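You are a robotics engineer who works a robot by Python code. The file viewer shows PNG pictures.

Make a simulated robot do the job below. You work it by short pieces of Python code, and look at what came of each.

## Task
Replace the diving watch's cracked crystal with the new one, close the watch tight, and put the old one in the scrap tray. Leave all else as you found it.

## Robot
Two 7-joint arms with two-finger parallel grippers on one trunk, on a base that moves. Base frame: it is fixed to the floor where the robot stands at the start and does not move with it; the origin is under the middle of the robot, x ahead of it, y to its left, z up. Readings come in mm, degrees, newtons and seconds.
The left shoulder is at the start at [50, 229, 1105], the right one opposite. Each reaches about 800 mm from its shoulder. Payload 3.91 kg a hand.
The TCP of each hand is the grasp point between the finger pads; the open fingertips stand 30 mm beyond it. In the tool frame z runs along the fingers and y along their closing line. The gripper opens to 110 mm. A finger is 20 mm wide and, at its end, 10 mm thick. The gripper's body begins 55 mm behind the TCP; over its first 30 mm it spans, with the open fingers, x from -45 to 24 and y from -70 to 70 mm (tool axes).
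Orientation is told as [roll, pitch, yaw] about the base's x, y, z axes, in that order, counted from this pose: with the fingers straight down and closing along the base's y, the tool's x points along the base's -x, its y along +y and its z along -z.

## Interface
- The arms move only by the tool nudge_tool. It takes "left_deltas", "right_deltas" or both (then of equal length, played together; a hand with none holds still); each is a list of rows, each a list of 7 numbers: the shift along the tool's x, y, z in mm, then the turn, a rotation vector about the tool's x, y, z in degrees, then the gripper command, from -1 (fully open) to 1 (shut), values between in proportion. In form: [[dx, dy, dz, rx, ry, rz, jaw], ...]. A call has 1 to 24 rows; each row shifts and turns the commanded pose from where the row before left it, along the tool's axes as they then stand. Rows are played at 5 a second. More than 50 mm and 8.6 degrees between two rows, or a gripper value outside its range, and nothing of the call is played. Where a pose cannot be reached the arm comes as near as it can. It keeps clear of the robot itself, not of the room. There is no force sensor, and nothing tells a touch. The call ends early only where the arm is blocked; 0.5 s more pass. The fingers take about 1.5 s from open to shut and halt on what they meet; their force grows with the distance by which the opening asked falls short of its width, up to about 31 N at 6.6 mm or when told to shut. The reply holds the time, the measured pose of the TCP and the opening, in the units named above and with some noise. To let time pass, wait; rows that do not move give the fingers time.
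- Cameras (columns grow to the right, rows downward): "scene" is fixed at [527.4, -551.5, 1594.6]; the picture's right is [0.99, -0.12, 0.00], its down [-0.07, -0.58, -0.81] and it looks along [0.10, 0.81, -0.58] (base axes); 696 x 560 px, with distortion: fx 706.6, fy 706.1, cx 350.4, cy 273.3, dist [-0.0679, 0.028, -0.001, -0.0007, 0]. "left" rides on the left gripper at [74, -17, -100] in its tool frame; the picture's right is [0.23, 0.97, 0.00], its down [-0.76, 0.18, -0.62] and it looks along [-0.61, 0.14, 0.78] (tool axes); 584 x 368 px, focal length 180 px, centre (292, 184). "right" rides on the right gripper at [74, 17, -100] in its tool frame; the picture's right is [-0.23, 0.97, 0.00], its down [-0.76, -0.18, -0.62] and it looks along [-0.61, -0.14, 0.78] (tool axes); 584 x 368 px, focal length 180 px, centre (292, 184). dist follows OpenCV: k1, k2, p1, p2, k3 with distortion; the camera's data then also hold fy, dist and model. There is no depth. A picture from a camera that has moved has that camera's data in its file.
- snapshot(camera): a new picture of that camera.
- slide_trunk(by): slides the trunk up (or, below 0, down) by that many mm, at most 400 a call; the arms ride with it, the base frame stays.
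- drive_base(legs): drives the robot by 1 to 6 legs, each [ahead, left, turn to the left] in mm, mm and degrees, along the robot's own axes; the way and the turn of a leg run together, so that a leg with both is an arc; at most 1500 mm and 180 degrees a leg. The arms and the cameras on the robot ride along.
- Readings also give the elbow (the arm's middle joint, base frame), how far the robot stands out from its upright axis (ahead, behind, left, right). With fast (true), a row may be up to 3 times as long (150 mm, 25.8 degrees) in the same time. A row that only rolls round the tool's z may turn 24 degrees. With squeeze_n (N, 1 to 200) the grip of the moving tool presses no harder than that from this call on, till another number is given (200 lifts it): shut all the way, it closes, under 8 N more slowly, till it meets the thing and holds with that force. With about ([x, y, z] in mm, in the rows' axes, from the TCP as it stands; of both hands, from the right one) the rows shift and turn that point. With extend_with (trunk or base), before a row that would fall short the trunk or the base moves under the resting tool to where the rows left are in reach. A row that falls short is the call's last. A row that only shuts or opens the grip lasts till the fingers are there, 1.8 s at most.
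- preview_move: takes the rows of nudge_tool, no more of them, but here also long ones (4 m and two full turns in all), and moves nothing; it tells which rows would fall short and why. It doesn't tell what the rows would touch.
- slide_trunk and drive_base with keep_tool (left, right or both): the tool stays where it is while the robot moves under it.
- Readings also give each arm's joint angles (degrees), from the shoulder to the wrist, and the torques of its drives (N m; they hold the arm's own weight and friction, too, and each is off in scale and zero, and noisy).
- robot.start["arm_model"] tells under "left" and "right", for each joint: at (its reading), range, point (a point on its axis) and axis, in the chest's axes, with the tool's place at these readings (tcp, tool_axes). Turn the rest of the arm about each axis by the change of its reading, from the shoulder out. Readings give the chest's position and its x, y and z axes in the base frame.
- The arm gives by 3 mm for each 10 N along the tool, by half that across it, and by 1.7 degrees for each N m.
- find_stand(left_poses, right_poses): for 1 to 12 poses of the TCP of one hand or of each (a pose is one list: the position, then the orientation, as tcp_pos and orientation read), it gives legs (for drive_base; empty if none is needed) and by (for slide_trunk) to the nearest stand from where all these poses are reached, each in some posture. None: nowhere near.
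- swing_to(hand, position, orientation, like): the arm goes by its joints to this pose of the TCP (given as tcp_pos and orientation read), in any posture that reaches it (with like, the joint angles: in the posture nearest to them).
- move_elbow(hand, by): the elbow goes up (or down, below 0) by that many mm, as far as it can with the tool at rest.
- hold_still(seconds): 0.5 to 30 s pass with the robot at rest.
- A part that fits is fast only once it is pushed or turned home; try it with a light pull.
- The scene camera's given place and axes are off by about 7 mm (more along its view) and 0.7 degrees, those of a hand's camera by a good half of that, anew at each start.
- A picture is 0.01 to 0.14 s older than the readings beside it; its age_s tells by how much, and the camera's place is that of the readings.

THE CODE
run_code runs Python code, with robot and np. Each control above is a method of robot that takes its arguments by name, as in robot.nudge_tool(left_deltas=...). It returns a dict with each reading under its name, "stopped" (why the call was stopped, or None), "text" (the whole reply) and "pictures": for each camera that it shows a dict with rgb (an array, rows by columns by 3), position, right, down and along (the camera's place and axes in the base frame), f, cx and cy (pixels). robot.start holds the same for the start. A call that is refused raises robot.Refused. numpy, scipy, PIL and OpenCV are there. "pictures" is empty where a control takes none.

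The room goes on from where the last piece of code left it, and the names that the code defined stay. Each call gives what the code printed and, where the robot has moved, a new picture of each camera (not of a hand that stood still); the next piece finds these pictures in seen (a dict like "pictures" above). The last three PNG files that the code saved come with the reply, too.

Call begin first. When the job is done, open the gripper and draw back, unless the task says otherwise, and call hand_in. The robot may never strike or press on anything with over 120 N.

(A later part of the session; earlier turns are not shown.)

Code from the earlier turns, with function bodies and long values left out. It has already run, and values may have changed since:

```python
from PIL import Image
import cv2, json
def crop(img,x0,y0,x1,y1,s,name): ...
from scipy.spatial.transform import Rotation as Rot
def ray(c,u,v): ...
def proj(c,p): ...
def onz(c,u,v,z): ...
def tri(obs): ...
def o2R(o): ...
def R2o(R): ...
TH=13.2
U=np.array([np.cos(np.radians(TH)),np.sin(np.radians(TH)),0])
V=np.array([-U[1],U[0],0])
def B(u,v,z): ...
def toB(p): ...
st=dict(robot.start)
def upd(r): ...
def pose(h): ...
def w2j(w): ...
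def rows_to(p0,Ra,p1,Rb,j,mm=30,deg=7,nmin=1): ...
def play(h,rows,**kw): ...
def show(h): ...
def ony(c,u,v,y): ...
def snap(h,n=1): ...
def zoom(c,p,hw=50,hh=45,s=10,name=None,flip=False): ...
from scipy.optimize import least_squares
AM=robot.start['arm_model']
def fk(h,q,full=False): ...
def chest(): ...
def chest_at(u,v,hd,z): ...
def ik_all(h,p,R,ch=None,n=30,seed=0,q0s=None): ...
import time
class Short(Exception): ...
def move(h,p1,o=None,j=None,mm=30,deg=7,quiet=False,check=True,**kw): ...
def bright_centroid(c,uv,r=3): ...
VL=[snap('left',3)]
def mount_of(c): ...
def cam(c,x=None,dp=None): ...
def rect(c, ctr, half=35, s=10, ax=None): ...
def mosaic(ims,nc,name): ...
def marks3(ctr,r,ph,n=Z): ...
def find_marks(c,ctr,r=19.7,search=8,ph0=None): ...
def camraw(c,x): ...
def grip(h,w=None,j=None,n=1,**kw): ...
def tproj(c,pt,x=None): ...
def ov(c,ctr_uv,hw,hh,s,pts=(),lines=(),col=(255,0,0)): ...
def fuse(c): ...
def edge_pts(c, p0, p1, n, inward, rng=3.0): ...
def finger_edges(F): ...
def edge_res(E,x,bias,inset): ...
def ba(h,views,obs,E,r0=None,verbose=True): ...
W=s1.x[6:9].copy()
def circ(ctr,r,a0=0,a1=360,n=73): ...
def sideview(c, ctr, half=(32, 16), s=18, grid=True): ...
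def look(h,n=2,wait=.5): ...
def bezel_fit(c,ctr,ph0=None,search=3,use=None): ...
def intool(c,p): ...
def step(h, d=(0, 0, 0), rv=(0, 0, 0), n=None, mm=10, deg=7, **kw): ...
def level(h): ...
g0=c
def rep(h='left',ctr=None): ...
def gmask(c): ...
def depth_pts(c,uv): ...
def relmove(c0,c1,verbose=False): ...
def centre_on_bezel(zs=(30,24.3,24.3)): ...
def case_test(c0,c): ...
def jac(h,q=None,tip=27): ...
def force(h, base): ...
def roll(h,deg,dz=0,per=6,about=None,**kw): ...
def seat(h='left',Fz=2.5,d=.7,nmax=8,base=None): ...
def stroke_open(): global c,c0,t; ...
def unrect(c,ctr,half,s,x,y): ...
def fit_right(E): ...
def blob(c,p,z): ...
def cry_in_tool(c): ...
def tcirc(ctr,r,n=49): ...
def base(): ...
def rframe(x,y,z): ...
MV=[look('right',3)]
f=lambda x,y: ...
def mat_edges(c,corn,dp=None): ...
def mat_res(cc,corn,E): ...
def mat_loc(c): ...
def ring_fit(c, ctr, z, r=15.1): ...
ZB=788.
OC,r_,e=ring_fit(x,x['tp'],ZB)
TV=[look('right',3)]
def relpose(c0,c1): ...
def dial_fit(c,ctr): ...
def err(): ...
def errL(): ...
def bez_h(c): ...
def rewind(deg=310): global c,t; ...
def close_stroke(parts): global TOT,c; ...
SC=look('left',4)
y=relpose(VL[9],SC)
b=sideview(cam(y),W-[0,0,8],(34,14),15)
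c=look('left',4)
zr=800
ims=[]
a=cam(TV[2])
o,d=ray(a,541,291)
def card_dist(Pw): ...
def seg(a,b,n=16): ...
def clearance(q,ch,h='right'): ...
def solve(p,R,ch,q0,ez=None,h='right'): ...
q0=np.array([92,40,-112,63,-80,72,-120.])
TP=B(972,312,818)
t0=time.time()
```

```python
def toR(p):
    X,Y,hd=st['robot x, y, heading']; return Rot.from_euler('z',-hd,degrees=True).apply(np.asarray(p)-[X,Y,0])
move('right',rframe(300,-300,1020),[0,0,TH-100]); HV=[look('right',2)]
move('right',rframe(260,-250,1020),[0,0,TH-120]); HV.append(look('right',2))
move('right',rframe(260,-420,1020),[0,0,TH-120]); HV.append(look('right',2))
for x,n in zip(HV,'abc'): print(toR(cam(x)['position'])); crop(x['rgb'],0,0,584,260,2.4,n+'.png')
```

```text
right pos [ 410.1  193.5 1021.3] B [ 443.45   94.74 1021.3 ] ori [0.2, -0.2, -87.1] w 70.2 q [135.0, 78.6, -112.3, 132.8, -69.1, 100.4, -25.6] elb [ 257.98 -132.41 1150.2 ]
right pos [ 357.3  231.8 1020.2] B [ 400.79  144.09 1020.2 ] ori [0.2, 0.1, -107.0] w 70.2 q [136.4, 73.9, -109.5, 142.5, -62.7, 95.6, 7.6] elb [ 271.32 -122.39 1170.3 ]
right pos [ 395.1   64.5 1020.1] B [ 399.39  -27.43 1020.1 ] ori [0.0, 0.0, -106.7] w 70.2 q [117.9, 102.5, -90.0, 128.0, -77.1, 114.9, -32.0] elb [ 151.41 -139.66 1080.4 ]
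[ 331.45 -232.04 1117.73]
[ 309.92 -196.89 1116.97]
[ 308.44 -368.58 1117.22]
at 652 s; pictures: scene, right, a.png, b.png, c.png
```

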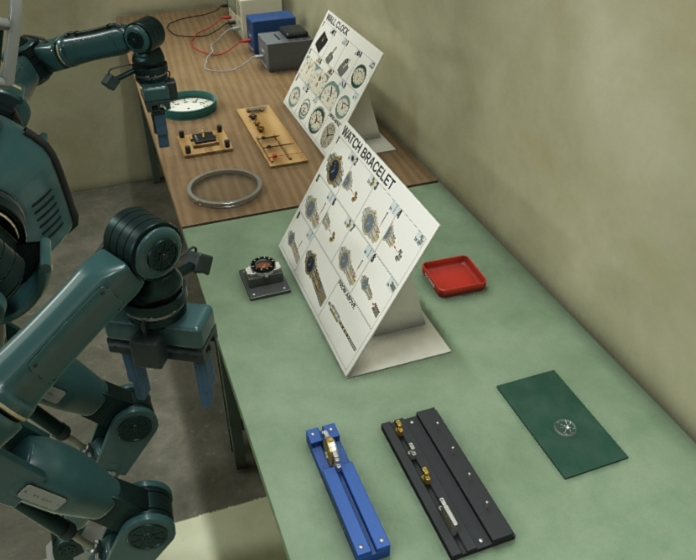

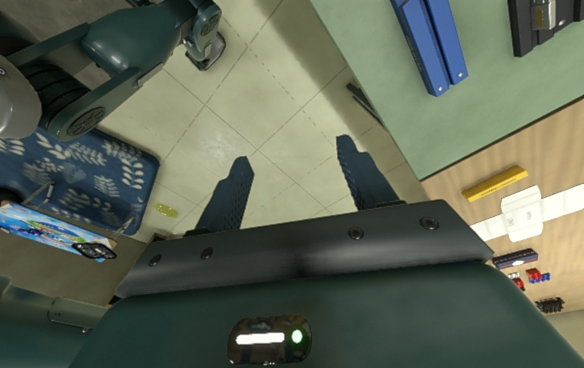

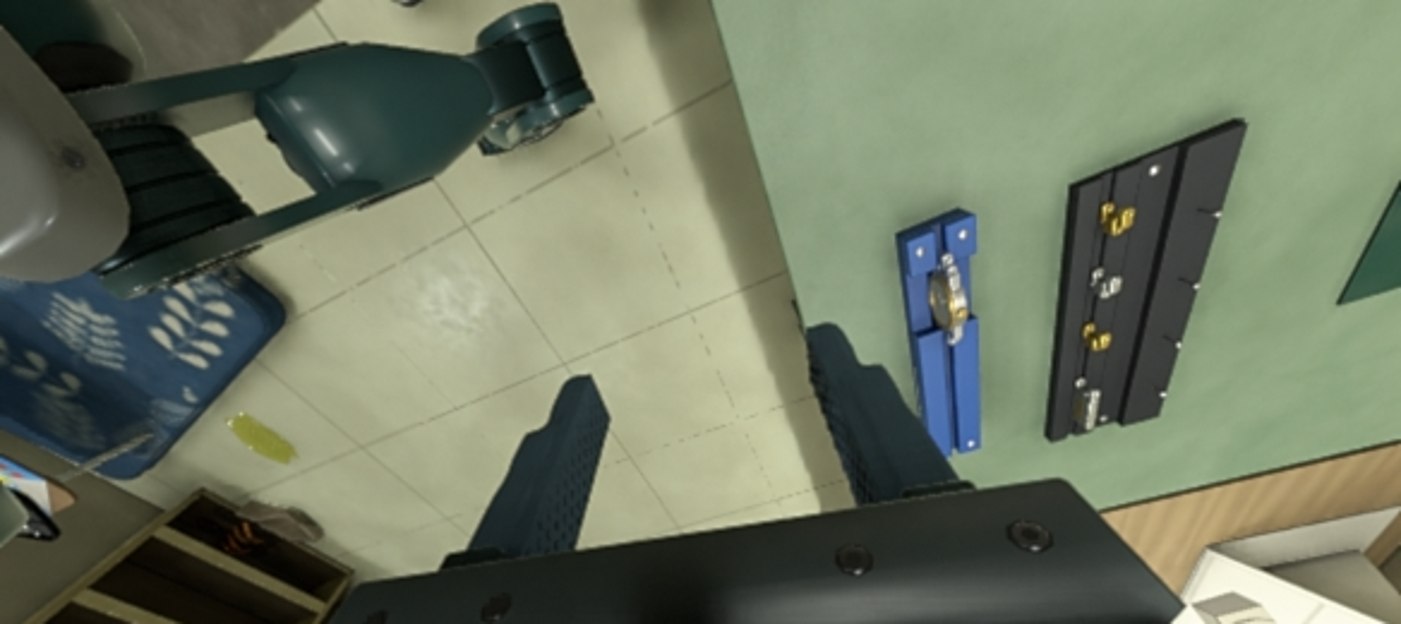

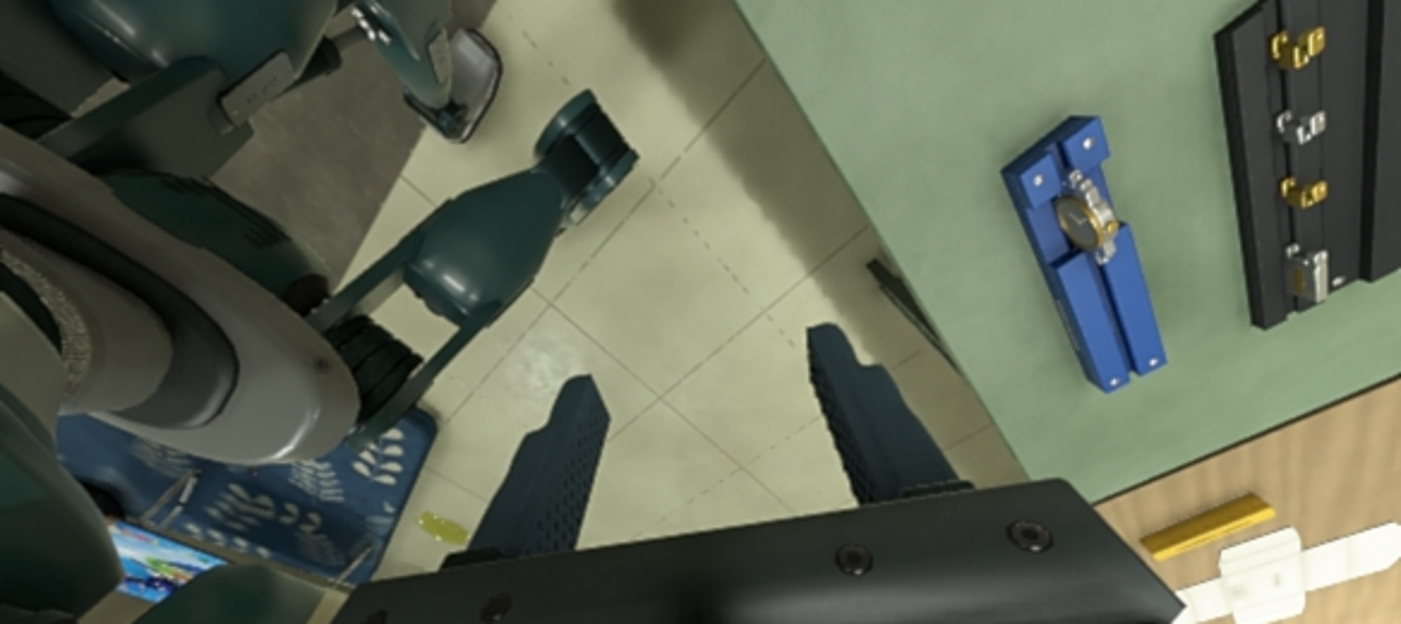

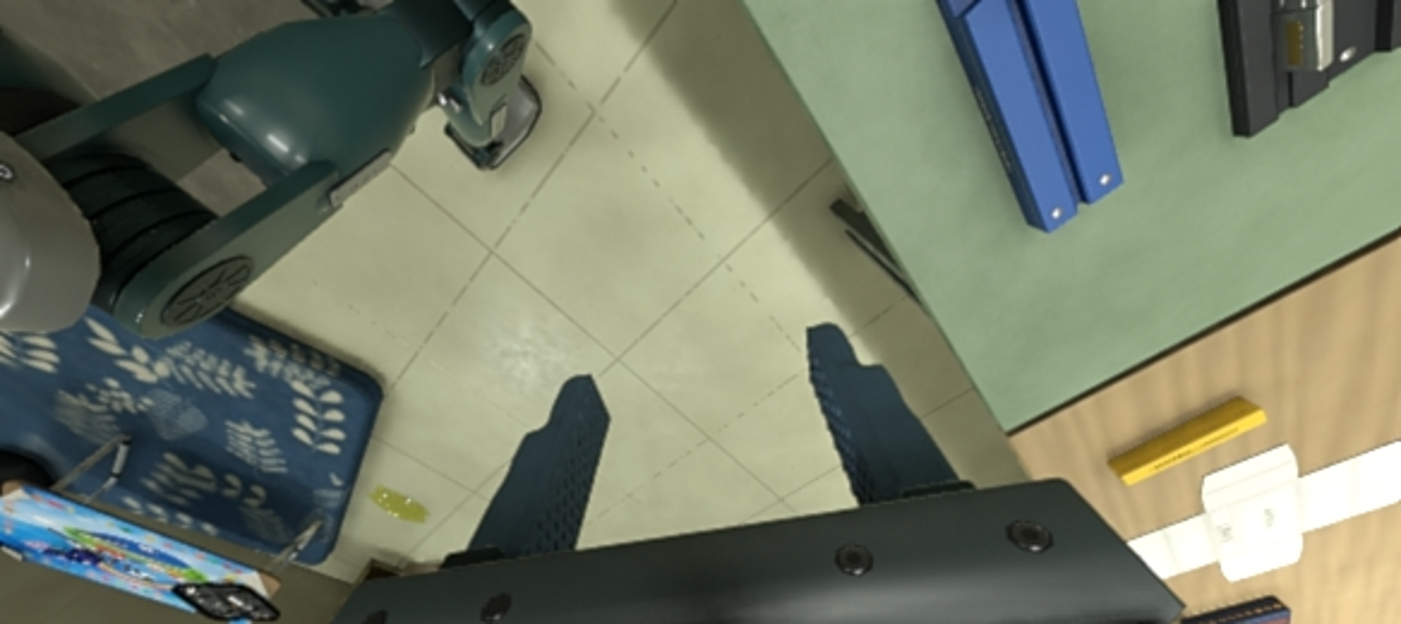

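```python
A_,B_,C_=[cam(x) for x in HV]; f=lambda x,y:(x/2.4-.3,y/2.4-.3)
for n,ob in dict(hiphub=[(A_,205,268),(C_,207,290)],plate_rear=[(A_,358,208),(C_,332,200)],kneehub=[(A_,535,135),(C_,503,57)],pelvis_screw=[(A_,72,157),(B_,321,364)],
   knee_front=[(A_,592,97),(B_,637,157)],blue_corner=[(A_,283,312),(B_,436,420),(C_,383,390)],box_corner=[(B_,228,568),(C_,280,597)],spot=[(A_,262,438),(B_,442,527),(C_,398,503)]).items():
    X,e=tri([(c_,*f(x,y)) for c_,x,y in ob]); print(n,'robot',toR(X).round(),'bench',toB(X).round(),np.abs(e).max())
print('bench edge',toB(onz(A_,*f(760,170),782)),toB(onz(C_,*f(900,255),782)))
print('leg foot',toB(onz(C_,*f(835,208),0)))
move('right',rframe(360,-360,1000),[0,0,TH-20])
```

```text
hiphub robot [ -96. -172.  745.] bench [ 46. 224. 745.] 0.3
plate_rear robot [ -14. -179.  641.] bench [128. 216. 641.] 0.8
kneehub robot [ 163. -199.  532.] bench [305. 196. 532.] 7.0
pelvis_screw robot [ -17. -114.  819.] bench [125. 281. 819.] 0.1
knee_front robot [ 206. -182.  449.] bench [348. 212. 449.] 0.4
blue_corner robot [-946. -207.  -66.] bench [-804.  193.  -66.] 1.2
box_corner robot [2226. -370. 1923.] bench [2367.   14. 1923.] 1.9
spot robot [-1288.  -460.    42.] bench [-1147.   -59.    42.] 0.6
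bench edge [492.42 110.31 782.  ] [ 492.7  -141.14  782.  ]
leg foot [ 533.13 -330.39    0.  ]
right pos [ 482.9  148.2 1001.4] B [ 503.98   34.01 1001.4 ] ori [0.4, 0.3, -7.0] w 70.2 q [113.5, 80.4, -98.2, 118.2, -79.0, 101.1, -121.5] elb [ 261.06 -133.75 1132.6 ]
at 655 s; pictures: scene, right
```

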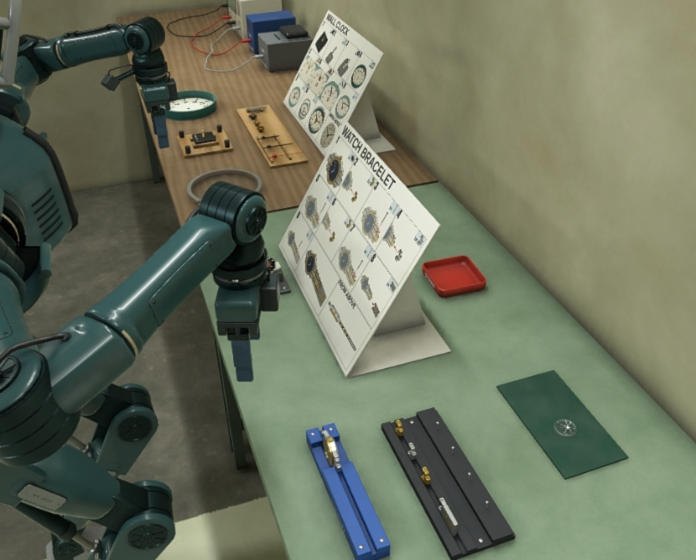

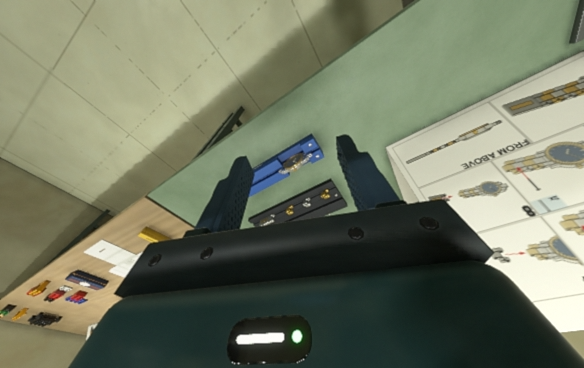

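```python
path=[B(945,-85,900),B(985,30,880),B(990,150,870),B(980,250,860),B(972,312,850),B(972,312,818)]
t0=time.time()
for u,v,hd,zc in [(305,100,70,1102),(305,100,70,1170),(305,60,70,1170),(305,140,70,1170),(305,100,80,1170),(305,60,80,1170),(305,120,62,1170)]:
    ch=chest_at(u,v,hd,zc)
    for de in (0,50):
        q=np.array([92,90,-112,80,-80,72,-120.]); out=[]
        for p in path:
            q,e=solve(p,o2R([0,0,TH+25]),ch,q,zc+de); cl=clearance(q,ch); w=cl.pop('wall'); k=min(cl,key=cl.get); out.append(f'{k[0]}{cl[k]:.0f}'+('!' if e>1 else ''))
            if p is path[0]: qs=q.round()
        print(u,v,hd,zc,de,out,qs,q.round(),round(w))
print(time.time()-t0)
```

```text
305 100 70 1102 0 ['b159!', 'b110', 'c64', 'f51', 'f33', 'f27'] [  87.  138.  -92.   98.  -90.   86. -172.] [  95.   76. -115.   75.  -84.   71. -137.] 40
305 100 70 1102 50 ['b159!', 'b110', 'c64', 'f53', 'f52', 'f43'] [  85.  138.  -92.   98.  -89.   84. -172.] [ 117.   70. -147.   75.  -72.   63. -139.] 40
305 100 70 1170 0 ['b160!', 'b110', 'c64', 'c60', 'c58', 'f57'] [  85.  135. -104.   97.  -90.   72. -172.] [  96.   69. -133.   70.  -73.   56. -140.] 40
305 100 70 1170 50 ['b160!', 'b110', 'c64', 'c60', 'c58', 'f61'] [  83.  135. -104.   97.  -89.   70. -172.] [ 104.   65. -147.   70.  -65.   52. -142.] 40
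305 60 70 1170 0 ['b168', 'b110', 'c64', 'c60', 'c58', 'f55'] [  89.  132. -104.   98.  -91.   75. -169.] [  95.   60. -136.   62.  -65.   56. -142.] 40
305 60 70 1170 50 ['b168', 'b110', 'c64', 'c60', 'c58', 'f57'] [  73.  130. -102.   98.  -82.   64. -170.] [ 100.   57. -147.   62.  -57.   52. -145.] 40
305 140 70 1170 0 ['b147!', 'b110', 'c64', 'c60', 'c58', 'f57'] [  81.  138. -105.   96.  -90.   68. -172.] [  99.   76. -134.   76.  -78.   56. -140.] 40
305 140 70 1170 50 ['b147!', 'b110', 'c64', 'c60', 'c58', 'f68'] [  80.  137. -105.   96.  -90.   67. -172.] [ -62.  117.    8.   76.  -53.   43. -148.] 40
305 100 80 1170 0 ['b147!', 'b110', 'c64', 'c60', 'c58', 'f55'] [  80.  147. -108.   96.  -89.   66. -172.] [  98.   88. -130.   76.  -81.   59. -139.] 40
305 100 80 1170 50 ['b147!', 'b110', 'c64', 'c60', 'c58', 'f68'] [  80.  147. -108.   96.  -89.   66. -172.] [ -48.  108.   -7.   76.  -54.   43. -148.] 40
305 60 80 1170 0 ['b160!', 'b110', 'c64', 'c60', 'c58', 'f58'] [  86.  146. -106.   97.  -90.   72. -172.] [ 102.   79. -139.   70.  -73.   56. -140.] 40
305 60 80 1170 50 ['b160!', 'b110', 'c64', 'c60', 'c58', 'f60'] [  84.  145. -106.   97.  -89.   70. -172.] [ 107.   77. -147.   70.  -70.   54. -140.] 40
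305 120 62 1170 0 ['b163!', 'b110', 'c64', 'c60', 'c58', 'f54'] [  86.  126. -103.   95.  -90.   73. -172.] [  94.   57. -133.   65.  -69.   56. -143.] 40
305 120 62 1170 50 ['b163!', 'b110', 'c64', 'c60', 'c58', 'f58'] [  82.  125. -102.   95.  -88.   71. -172.] [ 101.   53. -147.   65.  -58.   51. -146.] 40
7.869706630706787
at 655 s; pictures: none, as the robot has not moved
```

```python
b=base(); r=upd(robot.drive_base(legs=[[0,-40-b[1],0]])); print(base())
r=upd(robot.drive_base(legs=[[0,0,35]])); print(base())
r=upd(robot.drive_base(legs=[[135,0,0]])); print(base())
grip('right',42)
move('right',B(860,-70,950),[0,0,TH]); move('right',[OC[0],OC[1],860],[0,0,TH]); move('right',[OC[0],OC[1],828],[0,0,TH],mm=10)
c=mat_loc(look('right',3)); q,r_,e=ring_fit(c,OC,ZB); print(toB(q),toB(OC),r_,e)
step('right',np.array([q[0],q[1],819.5])-c['tp'],n=4)
for i in range(10):
    c=mat_loc(look('right',3)); q,r_,e=ring_fit(c,OC,ZB); t=intool(c,q); print(t,round(r_,2),c['tp'][2].round(2))
    if abs(t[0])<.9 and abs(t[1]-.2)<1.0 and -.45<t[2]-28.5<.25: break
    step('right',c['tR']@(t-[0,.2,28.4])*[.4,.4,.7])
grip('right',j=1,squeeze_n=10); c=mat_loc(look('right',3)); q,r_,e=ring_fit(c,OC,ZB); T_OLD=intool(c,q); print('w',c['w'],T_OLD)
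step('right',[0,0,15],mm=3); move('right',B(945,-85,900),[0,0,TH],mm=15); c=look('right',3); zoom(cam(c),c['tp']+c['tR']@T_OLD,40,32,10,'a.png',True)
```

```text
[145.44 -38.12  -0.3 ]
[148.83 -39.43  34.8 ]
[253.68  36.23  34.6 ]
right pos [854.  126.3 951.3] B [860.28 -72.05 951.3 ] ori [-0.2, -0.2, 13.1] w 42.5 q [104.8, 74.2, -101.4, 95.8, -86.0, 92.6, -124.0] elb [ 677.17 -309.71 1126.1 ]
right pos [940.3 135.7 859.6] B [946.44 -82.6  859.6 ] ori [0.1, 0.0, 13.1] w 42.5 q [91.5, 63.2, -104.1, 68.9, -84.6, 78.4, -140.4] elb [ 704.76 -256.   1108.9 ]
right pos [940.1 132.  827.7] B [945.4  -86.16 827.7 ] ori [0.0, -0.1, 13.2] w 42.5 q [87.7, 62.7, -104.4, 67.8, -84.6, 74.3, -140.9] elb [ 707.5  -252.63 1096.7 ]
[945.58 -85.2  788.  ] [945.56 -85.07 788.  ] 15.174008672898756 0.04518866775810615
[-1.39  1.02 31.43] 15.16 819.43
[-0.46  0.47 28.78] 15.16 816.78
[ 0.46  0.85 28.76] 15.16 816.76
[ 0.41  0.77 27.71] 15.16 815.71
[-0.44  0.42 28.8 ] 15.15 816.8
[-0.14 -0.46 28.74] 15.16 816.74
w 29.9 [-0.15  0.12 28.73]
right pos [938.9 133.5 900.8] B [944.58 -84.43 900.8 ] ori [0.1, -0.1, 13.1] w 29.9 q [94.8, 64.6, -101.0, 70.5, -85.8, 84.3, -139.9] elb [ 705.24 -261.86 1116.7 ]
at 682 s; pictures: scene, right, left, a.png
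```

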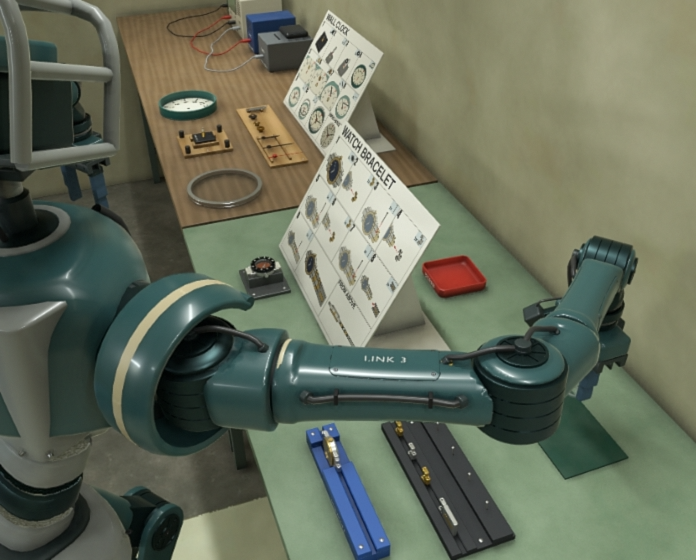

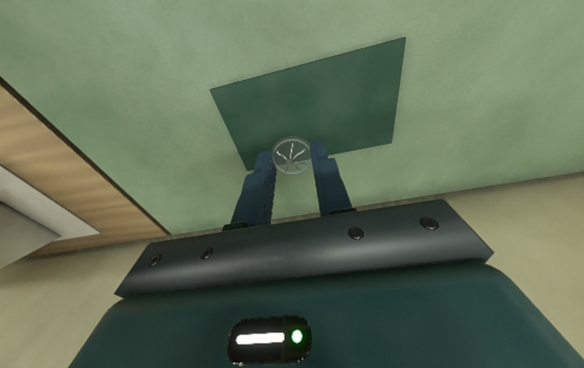

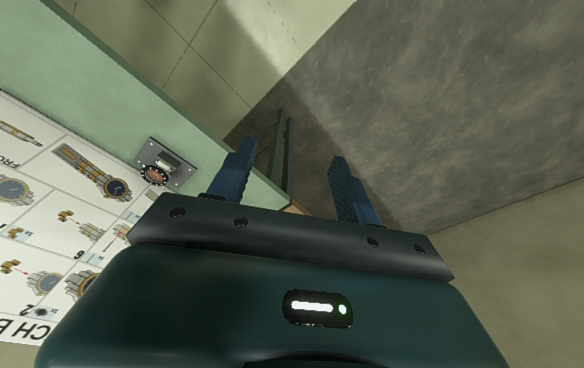

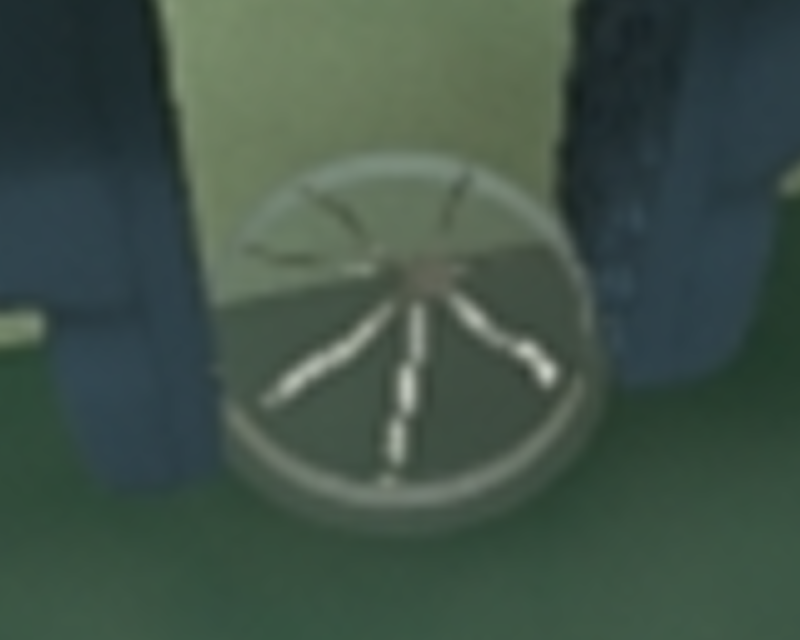

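```python
move('right',B(960,-30,900),[0,0,TH])
r=upd(robot.slide_trunk(by=70,keep_tool='right')); show('right'); print(st['chest position'])
r=upd(robot.drive_base(legs=[[0,0,70-base()[2]]],keep_tool='right')); print(base()); show('right'); show('left')
def goto(u,v,**kw):
    b=base(); a=np.radians(b[2]); du,dv=u-b[0],v-b[1]
    r=upd(robot.drive_base(legs=[[float(du*np.cos(a)+dv*np.sin(a)),float(-du*np.sin(a)+dv*np.cos(a)),0]],**kw)); print(base()); return r
r=goto(275,90,keep_tool='right'); show('right'); print(r['text'][:200])
```

```text
right pos [940.8 187.8 900.2] B [958.83 -31.99 900.2 ] ori [-0.3, 0.3, 13.5] w 29.9 q [93.5, 54.8, -100.1, 62.1, -84.8, 85.0, -138.9] elb [ 723.51 -214.17 1116.2 ]
right pos [939.8 189.5 899.8] B [958.24 -30.11 899.8 ] ori [-0.3, 0.2, 13.5] w 29.9 q [87.7, 52.9, -104.5, 59.5, -82.8, 75.6, -139.9] elb [ 725.93 -203.85 1163.5 ]
[239.2, 93.7, 1176.9]
[255.3   34.82  70.6 ]
right pos [939.3 197.  901.4] B [959.47 -22.69 901.4 ] ori [0.1, 0.5, 14.1] w 29.9 q [83.9, 113.7, -102.2, 83.4, -85.0, 72.9, -141.6] elb [ 729.17 -189.62 1181.5 ]
left pos [ -87.4  469.5 1070.5] B [  22.12  477.05 1070.5 ] ori [0.1, 0.0, 84.4] w 64.0 q [104.6, 83.4, -87.3, 121.5, 100.5, -103.7, 40.0] elb [-217.23  310.51 1186.9 ]
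[273.29  91.41  70.7 ]
right pos [938.3 197.2 901.4] B [958.54 -22.27 901.4 ] ori [0.1, 0.5, 14.2] w 29.9 q [82.5, 122.4, -102.4, 87.3, -84.6, 71.8, -146.7] elb [ 712.24 -168.49 1185.5 ]
time_s: 692.0
left_tcp_pos: [-81.0, 528.2, 1071.8]
left_orientation: [0.1, -0.1, 84.5]
left_width: 64.0
left_joint angles: [104.8, 83.2, -87.1, 121.3, 100.7, -104.1, 40.0]
left_joint torques: [6.37, -
at 692 s; pictures: scene, right, left
```

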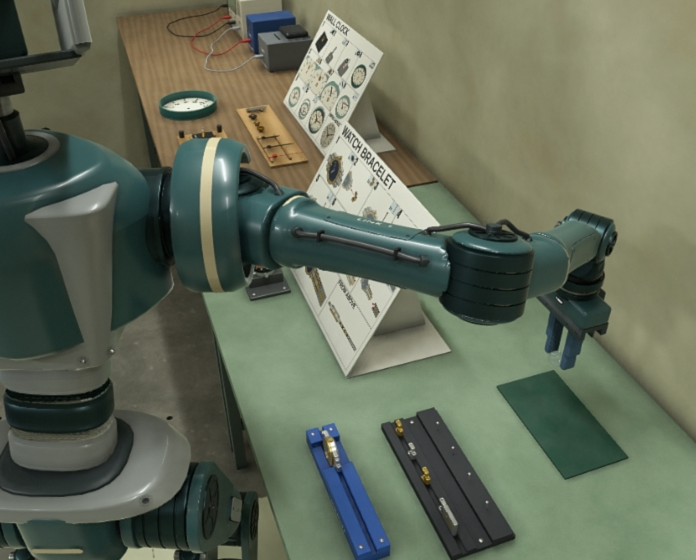

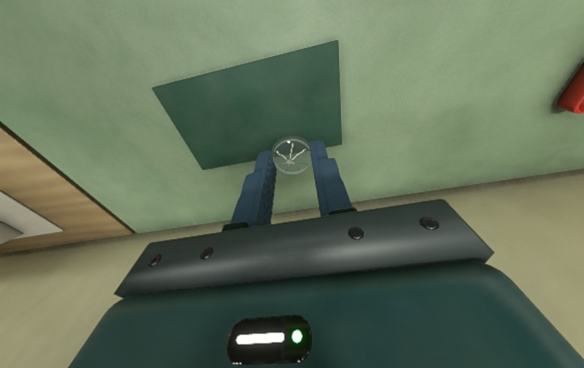

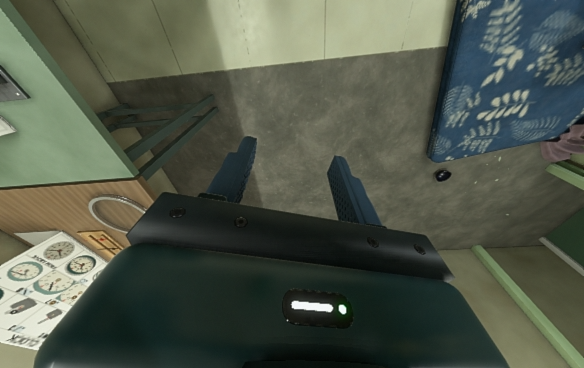

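```python
s_=seen['scene']
for n,px,z in (('hip hub',(209,505),815),('thigh plate',(237,508),700),('edge',(272,508),782)): print(n,toB(onz(s_,*px,z)))
for u,v in ((273,91),(290,110),(300,110)):
    ch=chest_at(u,v,70.7,st['chest position'][2])
    for de in (0,30):
        q=np.array(st['right_joint angles']); out=[]
        for p in path[1:]:
            q,e=solve(p,o2R([0,0,TH+20]),ch,q,st['chest position'][2]+de); cl=clearance(q,ch); w=cl.pop('wall'); k=min(cl,key=cl.get); out.append(f'{k[0]}{cl[k]:.0f}'+('!' if e>1 else ''))
        print(u,v,de,out,q.round())
crop(s_['rgb'],130,400,330,560,5,'a.png')
```

```text
hip hub [408.04 -59.77 815.  ]
thigh plate [449.61   9.05 700.  ]
edge [488.75 -68.01 782.  ]
273 91 0 ['c108', 'c63', 'f57', 'f52', 'f42'] [  96.   63. -139.   58.  -61.   56. -145.]
273 91 30 ['c108', 'c63', 'f54', 'c57', 'f44'] [  99.   61. -147.   58.  -55.   53. -147.]
290 110 0 ['c108', 'c63', 'c59', 'c57', 'f50'] [  97.   70. -135.   67.  -71.   56. -139.]
290 110 30 ['c108', 'c63', 'c59', 'c57', 'f55'] [ 104.   67. -147.   67.  -64.   53. -141.]
300 110 0 ['c108', 'c63', 'c59', 'c57', 'f55'] [  97.   71. -134.   70.  -73.   56. -136.]
300 110 30 ['c108', 'c63', 'c59', 'c57', 'f59'] [ 105.   68. -147.   70.  -66.   52. -138.]
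at 692 s; pictures: a.png
```

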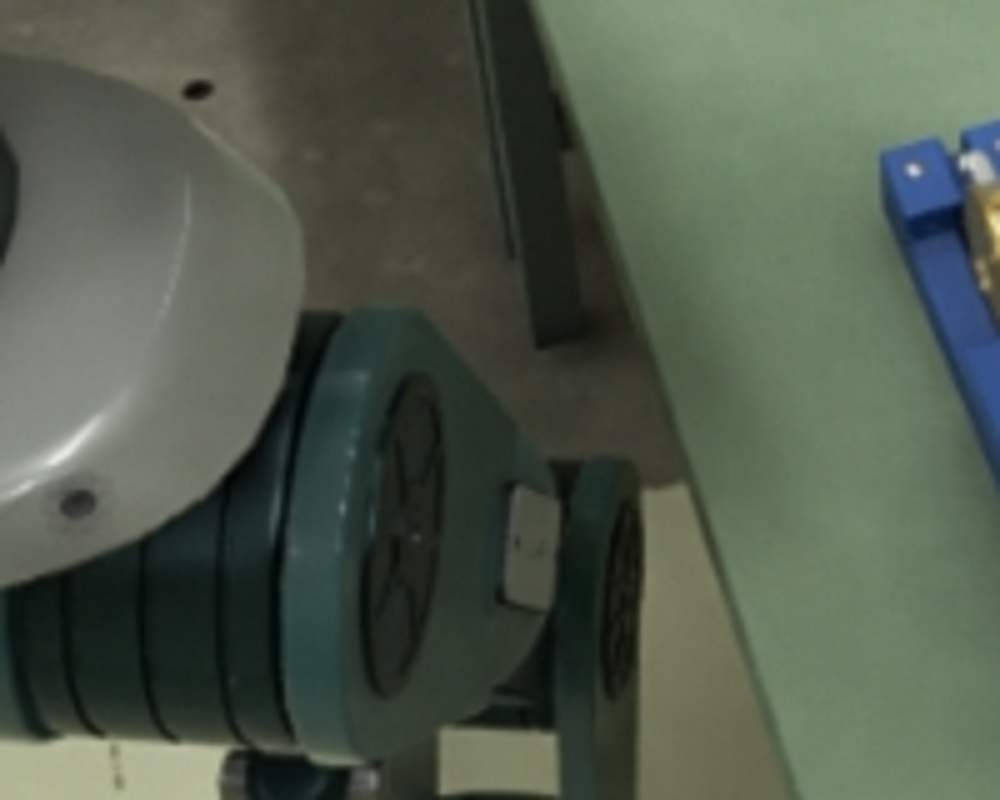

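```python
r=goto(282,112,keep_tool='right')
def cl_now():
    cl=clearance(np.array(st['right_joint angles']),chest()); print('   clear',{k:round(v) for k,v in cl.items()}); return min(v for k,v in cl.items() if k!='wall')
for p,yaw in ((B(980,40,885),10),(B(985,100,875),18),(B(985,150,870),20),(B(982,200,865),20),(B(978,245,860),20)):
    move('right',p,[0,0,TH+yaw],mm=12)
    if cl_now()<40: break
c=look('right',3); crop(c['rgb'],150,0,584,240,3,'a.png')
```

```text
[282.4  110.53  70.8 ]
right pos [946.7 263.7 883.5] B [981.9   40.55 883.5 ] ori [0.0, 0.3, 23.2] w 29.9 q [81.7, 114.4, -105.3, 83.9, -83.7, 68.0, -151.5] elb [ 752.79 -116.07 1185.8 ]
   clear {'upper': 219, 'elbow': 233, 'fore': 132, 'wrist': 127, 'body': 113, 'cam': 86, 'wall': 41}
right pos [935.6 321.1 877.1] B [984.2   98.97 877.1 ] ori [-0.1, -0.2, 31.2] w 29.9 q [80.6, 107.3, -103.6, 84.0, -84.7, 67.7, -152.1] elb [ 774.67  -86.69 1179.6 ]
   clear {'upper': 193, 'elbow': 199, 'fore': 101, 'wrist': 106, 'body': 105, 'cam': 62, 'wall': 32}
right pos [923.7 372.2 869.1] B [984.29 151.44 869.1 ] ori [-0.1, -0.2, 33.0] w 29.9 q [79.4, 99.6, -104.2, 81.6, -84.5, 65.8, -148.5] elb [ 795.05  -50.18 1177.6 ]
   clear {'upper': 167, 'elbow': 166, 'fore': 79, 'wrist': 102, 'body': 105, 'cam': 57, 'wall': 32}
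right pos [909.9 420.  865.2] B [981.77 201.13 865.2 ] ori [0.2, 0.1, 33.5] w 29.9 q [78.6, 92.6, -102.7, 78.4, -84.0, 66.6, -145.2] elb [ 811.67  -15.66 1176.7 ]
   clear {'upper': 138, 'elbow': 133, 'fore': 67, 'wrist': 102, 'body': 105, 'cam': 58, 'wall': 33}
right pos [897.2 458.9 860.8] B [978.29 241.9  860.8 ] ori [-0.2, -0.2, 33.4] w 29.9 q [78.0, 86.5, -101.8, 75.8, -84.9, 66.9, -141.2] elb [ 813.33   15.07 1167.7 ]
   clear {'upper': 112, 'elbow': 105, 'fore': 57, 'wrist': 96, 'body': 104, 'cam': 57, 'wall': 38}
at 701 s; pictures: scene, right, left, a.png
```

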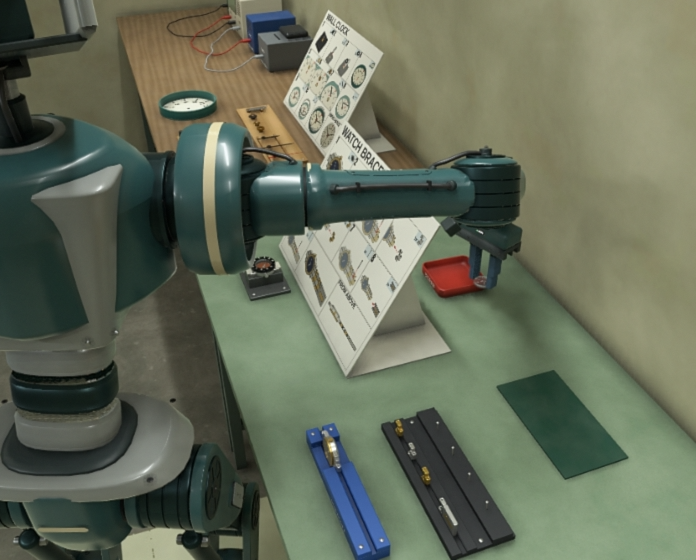

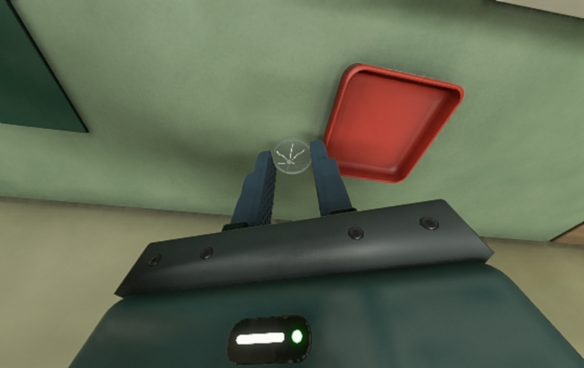

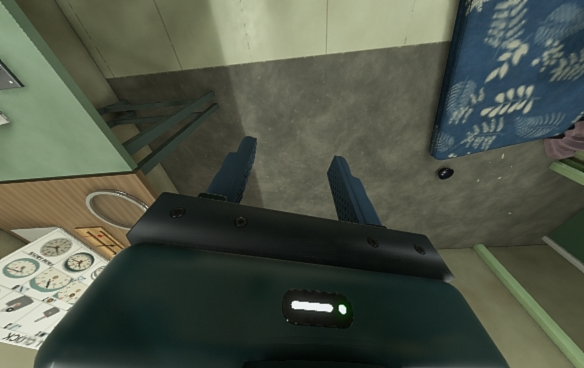

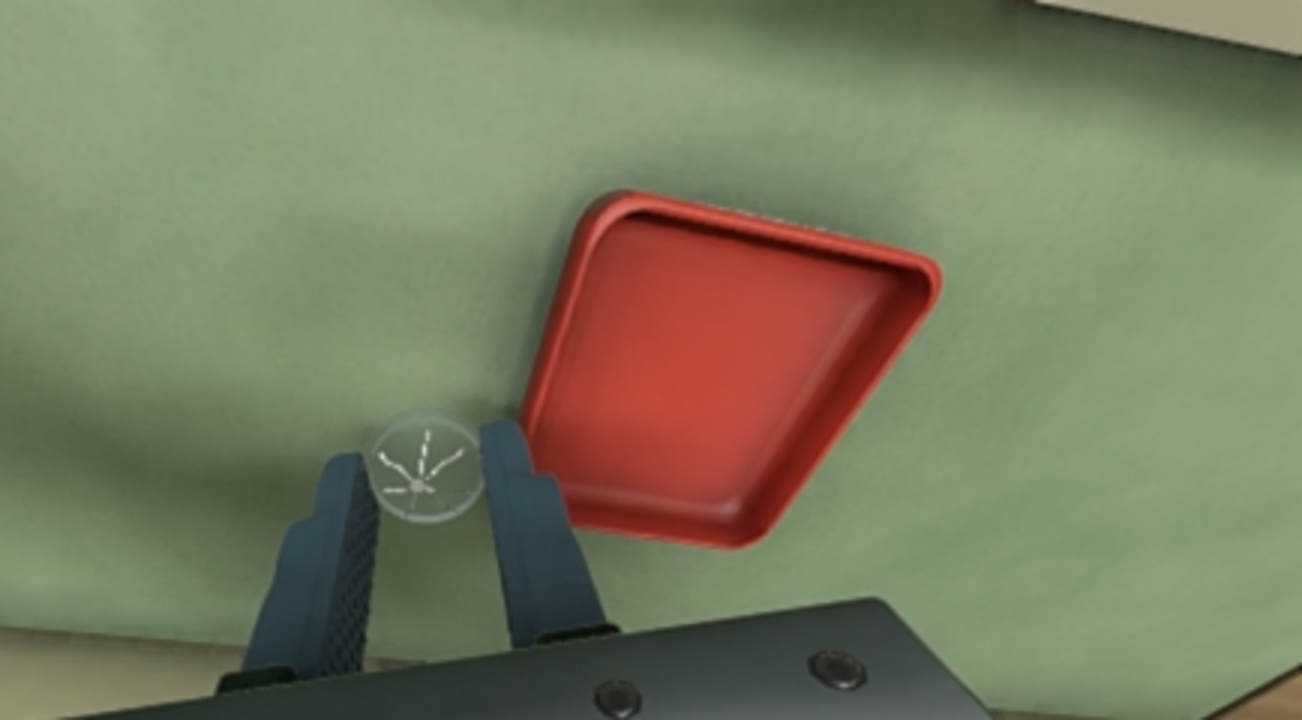

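```python
for p in (B(975,280,858),B(970,318,855)):
    move('right',p,[0,0,TH+20],mm=10)
    if cl_now()<35: break
c=look('right',3); im=rect(cam(c),B(965,322,798),70,6)
for w_ in (-1,1):
    P4=np.array([[10,w_*19,30],[-10,w_*19,30],[-10,w_*33,30],[10,w_*33,30]])@c['tR'].T+c['tp']; q4=np.array([[(70-(p@V-322))*6,(70-(p@U-965))*6] for p in P4]).astype(np.int32); cv2.polylines(im,[q4],True,(255,255,0),2)
Image.fromarray(im).save('a.png')
```

```text
right pos [886.4 495.4 856.2] B [976.11 279.9  856.2 ] ori [-0.2, -0.2, 32.9] w 29.9 q [77.7, 80.6, -100.8, 71.8, -84.8, 67.6, -138.6] elb [ 823.87   47.32 1157.9 ]
   clear {'upper': 87, 'elbow': 80, 'fore': 52, 'wrist': 93, 'body': 104, 'cam': 56, 'wall': 40}
right pos [869.8 531.7 856. ] B [968.23 319.03 856.  ] ori [0.1, 0.3, 33.4] w 29.9 q [79.4, 74.4, -102.5, 67.3, -83.3, 68.0, -137.6] elb [ 824.87   78.72 1156.9 ]
   clear {'upper': 67, 'elbow': 60, 'fore': 50, 'wrist': 89, 'body': 100, 'cam': 52, 'wall': 45}
at 704 s; pictures: scene, right, a.png
```

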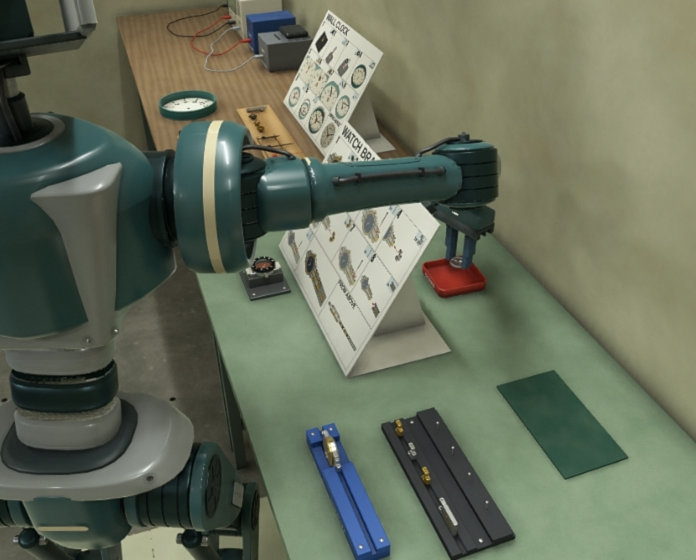

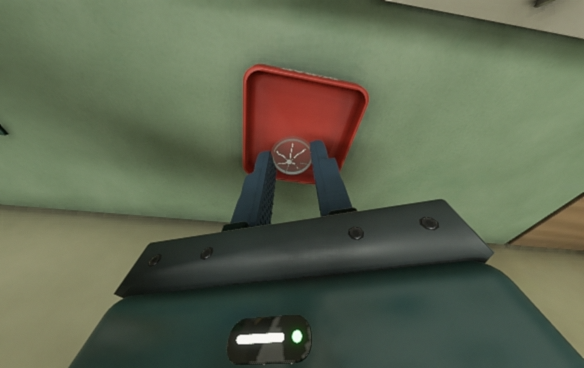

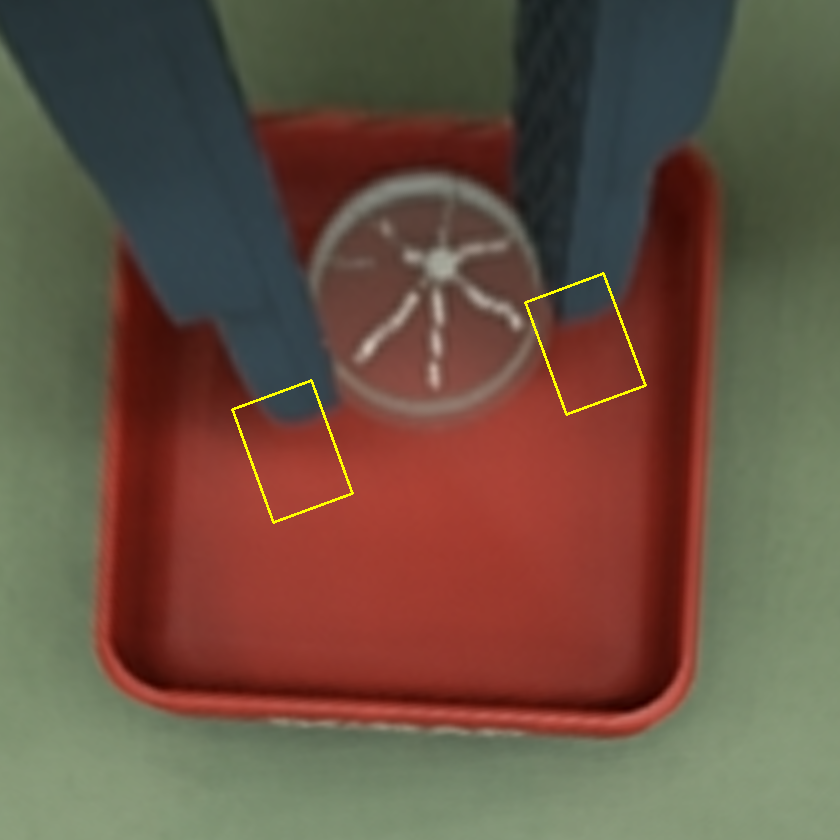

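```python
move('right',B(969,321,840),[0,0,TH+20],mm=6); k=cl_now()
if k<45:
    r=upd(robot.move_elbow(hand='right',by=20)); show('right'); k=cl_now()
move('right',B(969,321,825),[0,0,TH+20],mm=5); k=cl_now()
assert k>25
upd(robot.hold_still(seconds=.5)); TBT=np.array(st['right_joint torques']); upd(robot.hold_still(seconds=.5)); TBT=(TBT+np.array(st['right_joint torques']))/2
touched=False
for i in range(13):
    step('right',[0,0,-1.0]); c=look('right',1); F=force('right',TBT); print(toB(c['tp']),F)
    if F[2]>1.5: touched=True; break
cl_now(); print(touched)
zoom(cam(c),c['tp']+c['tR']@T_OLD,80,70,6,'a.png',True)
```

```text
right pos [870.8 533.9 840.7] B [969.71 320.95 840.7 ] ori [-0.1, 0.1, 33.1] w 29.9 q [77.2, 72.7, -102.8, 65.2, -82.6, 65.8, -137.9] elb [ 820.23   89.16 1149.1 ]
   clear {'upper': 58, 'elbow': 51, 'fore': 42, 'wrist': 90, 'body': 108, 'cam': 61, 'wall': 45}
right pos [870.9 533.9 840.6] B [969.81 320.92 840.6 ] ori [0.0, 0.1, 33.1] w 29.9 q [87.6, 71.4, -118.4, 65.1, -76.7, 62.1, -138.7] elb [ 824.34   93.12 1168.8 ]
   clear {'upper': 71, 'elbow': 64, 'fore': 50, 'wrist': 88, 'body': 106, 'cam': 58, 'wall': 47}
right pos [868.5 533.3 825.6] B [967.33 320.89 825.6 ] ori [0.0, 0.1, 33.1] w 29.9 q [85.1, 70.3, -118.4, 64.1, -75.8, 59.9, -139.0] elb [ 824.63  100.45 1162.7 ]
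   clear {'upper': 65, 'elbow': 58, 'fore': 43, 'wrist': 88, 'body': 111, 'cam': 64, 'wall': 49}
[969.63 319.12 824.09] [ 0.02 -0.03  0.26]
[969.09 320.04 823.44] [-0.02  0.02 -0.33]
[968.7  319.71 822.28] [ 0.06  0.05 -0.08]
[968.68 319.61 822.12] [-0.06  0.14 -0.1 ]
[968.44 319.46 820.93] [-0.1   0.1  -0.33]
[968.11 319.98 819.45] [-0.21  0.15 -0.08]
[969.55 320.02 818.3 ] [-0.14  0.16  0.01]
[968.81 319.98 817.01] [-0.16  0.07  0.39]
[968.86 319.97 817.01] [-0.22  0.11  0.21]
[968.93 319.89 816.7 ] [-0.06 -0.09  2.18]
   clear {'upper': 60, 'elbow': 53, 'fore': 40, 'wrist': 92, 'body': 117, 'cam': 70, 'wall': 48}
True
at 717 s; pictures: scene, right, a.png
```

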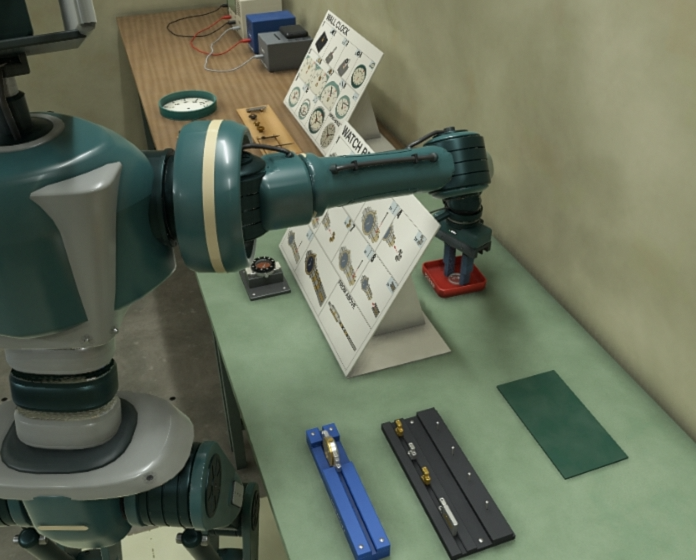

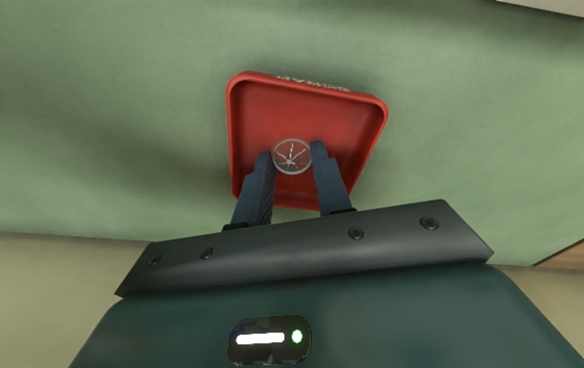

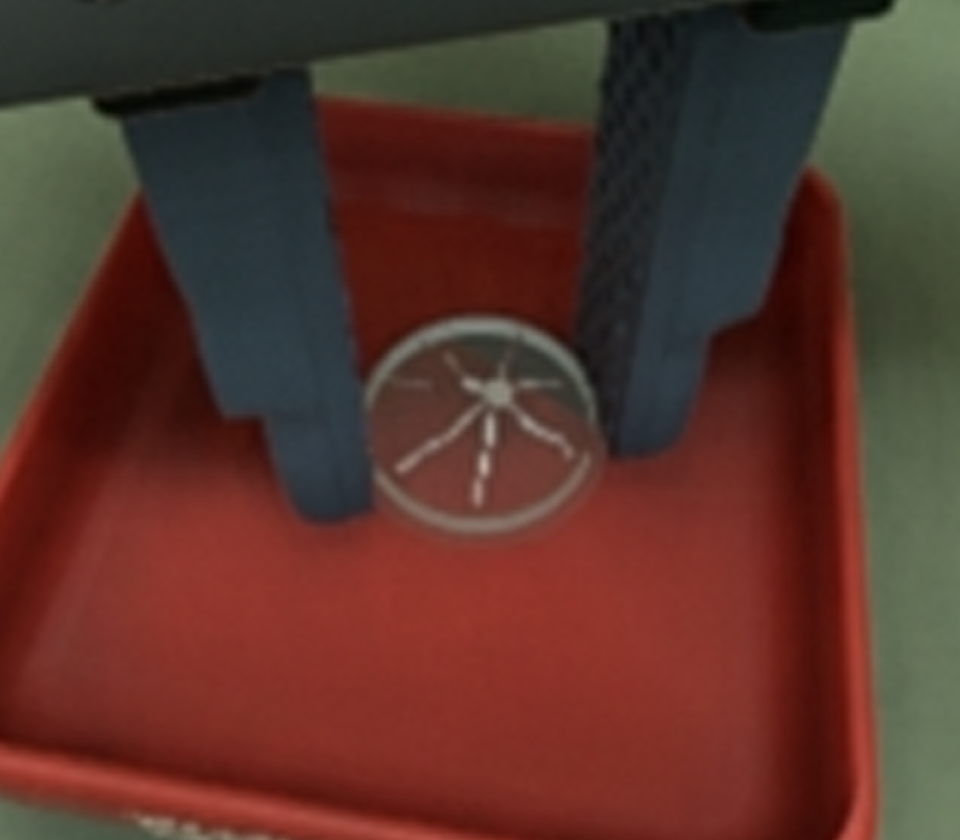

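```python
step('right',[0,0,1.2]); grip('right',40); step('right',[0,0,12],mm=3); move('right',B(969,320,862),[0,0,TH+20],mm=8); cl_now()
c=look('right',3); TRAYPIC=c; Image.fromarray(ov(c,(305,125),80,70,6)[::-1,::-1].copy()).save('a.png')
for p,yaw in ((B(975,280,865),20),(B(980,240,868),20),(B(983,190,872),20),(B(985,130,878),18),(B(980,50,890),10),(B(955,-30,910),0)):
    move('right',p,[0,0,TH+yaw],mm=12,quiet=True)
    assert cl_now()>30
show('right')
```

```text
right pos [870.1 531.7 862.9] B [968.53 318.96 862.9 ] ori [-0.1, 0.0, 33.0] w 40.0 q [90.1, 73.8, -116.4, 68.0, -79.5, 65.8, -137.3] elb [ 823.45   83.16 1170.7 ]
   clear {'upper': 81, 'elbow': 74, 'fore': 59, 'wrist': 87, 'body': 94, 'cam': 46, 'wall': 48}
   clear {'upper': 97, 'elbow': 90, 'fore': 61, 'wrist': 93, 'body': 98, 'cam': 50, 'wall': 42}
   clear {'upper': 119, 'elbow': 112, 'fore': 62, 'wrist': 98, 'body': 102, 'cam': 55, 'wall': 36}
   clear {'upper': 144, 'elbow': 140, 'fore': 70, 'wrist': 103, 'body': 105, 'cam': 57, 'wall': 31}
   clear {'upper': 177, 'elbow': 177, 'fore': 89, 'wrist': 105, 'body': 106, 'cam': 55, 'wall': 30}
   clear {'upper': 218, 'elbow': 231, 'fore': 123, 'wrist': 117, 'body': 104, 'cam': 72, 'wall': 46}
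   clear {'upper': 253, 'elbow': 287, 'fore': 169, 'wrist': 153, 'body': 126, 'cam': 115, 'wall': 79}
right pos [937.7 190.1 910.5] B [956.33 -29.05 910.5 ] ori [-0.1, 0.0, 13.2] w 40.0 q [86.7, 127.5, -102.8, 89.3, -87.7, 74.6, -148.0] elb [ 700.74 -169.8  1180.4 ]
at 731 s; pictures: scene, right, a.png
```

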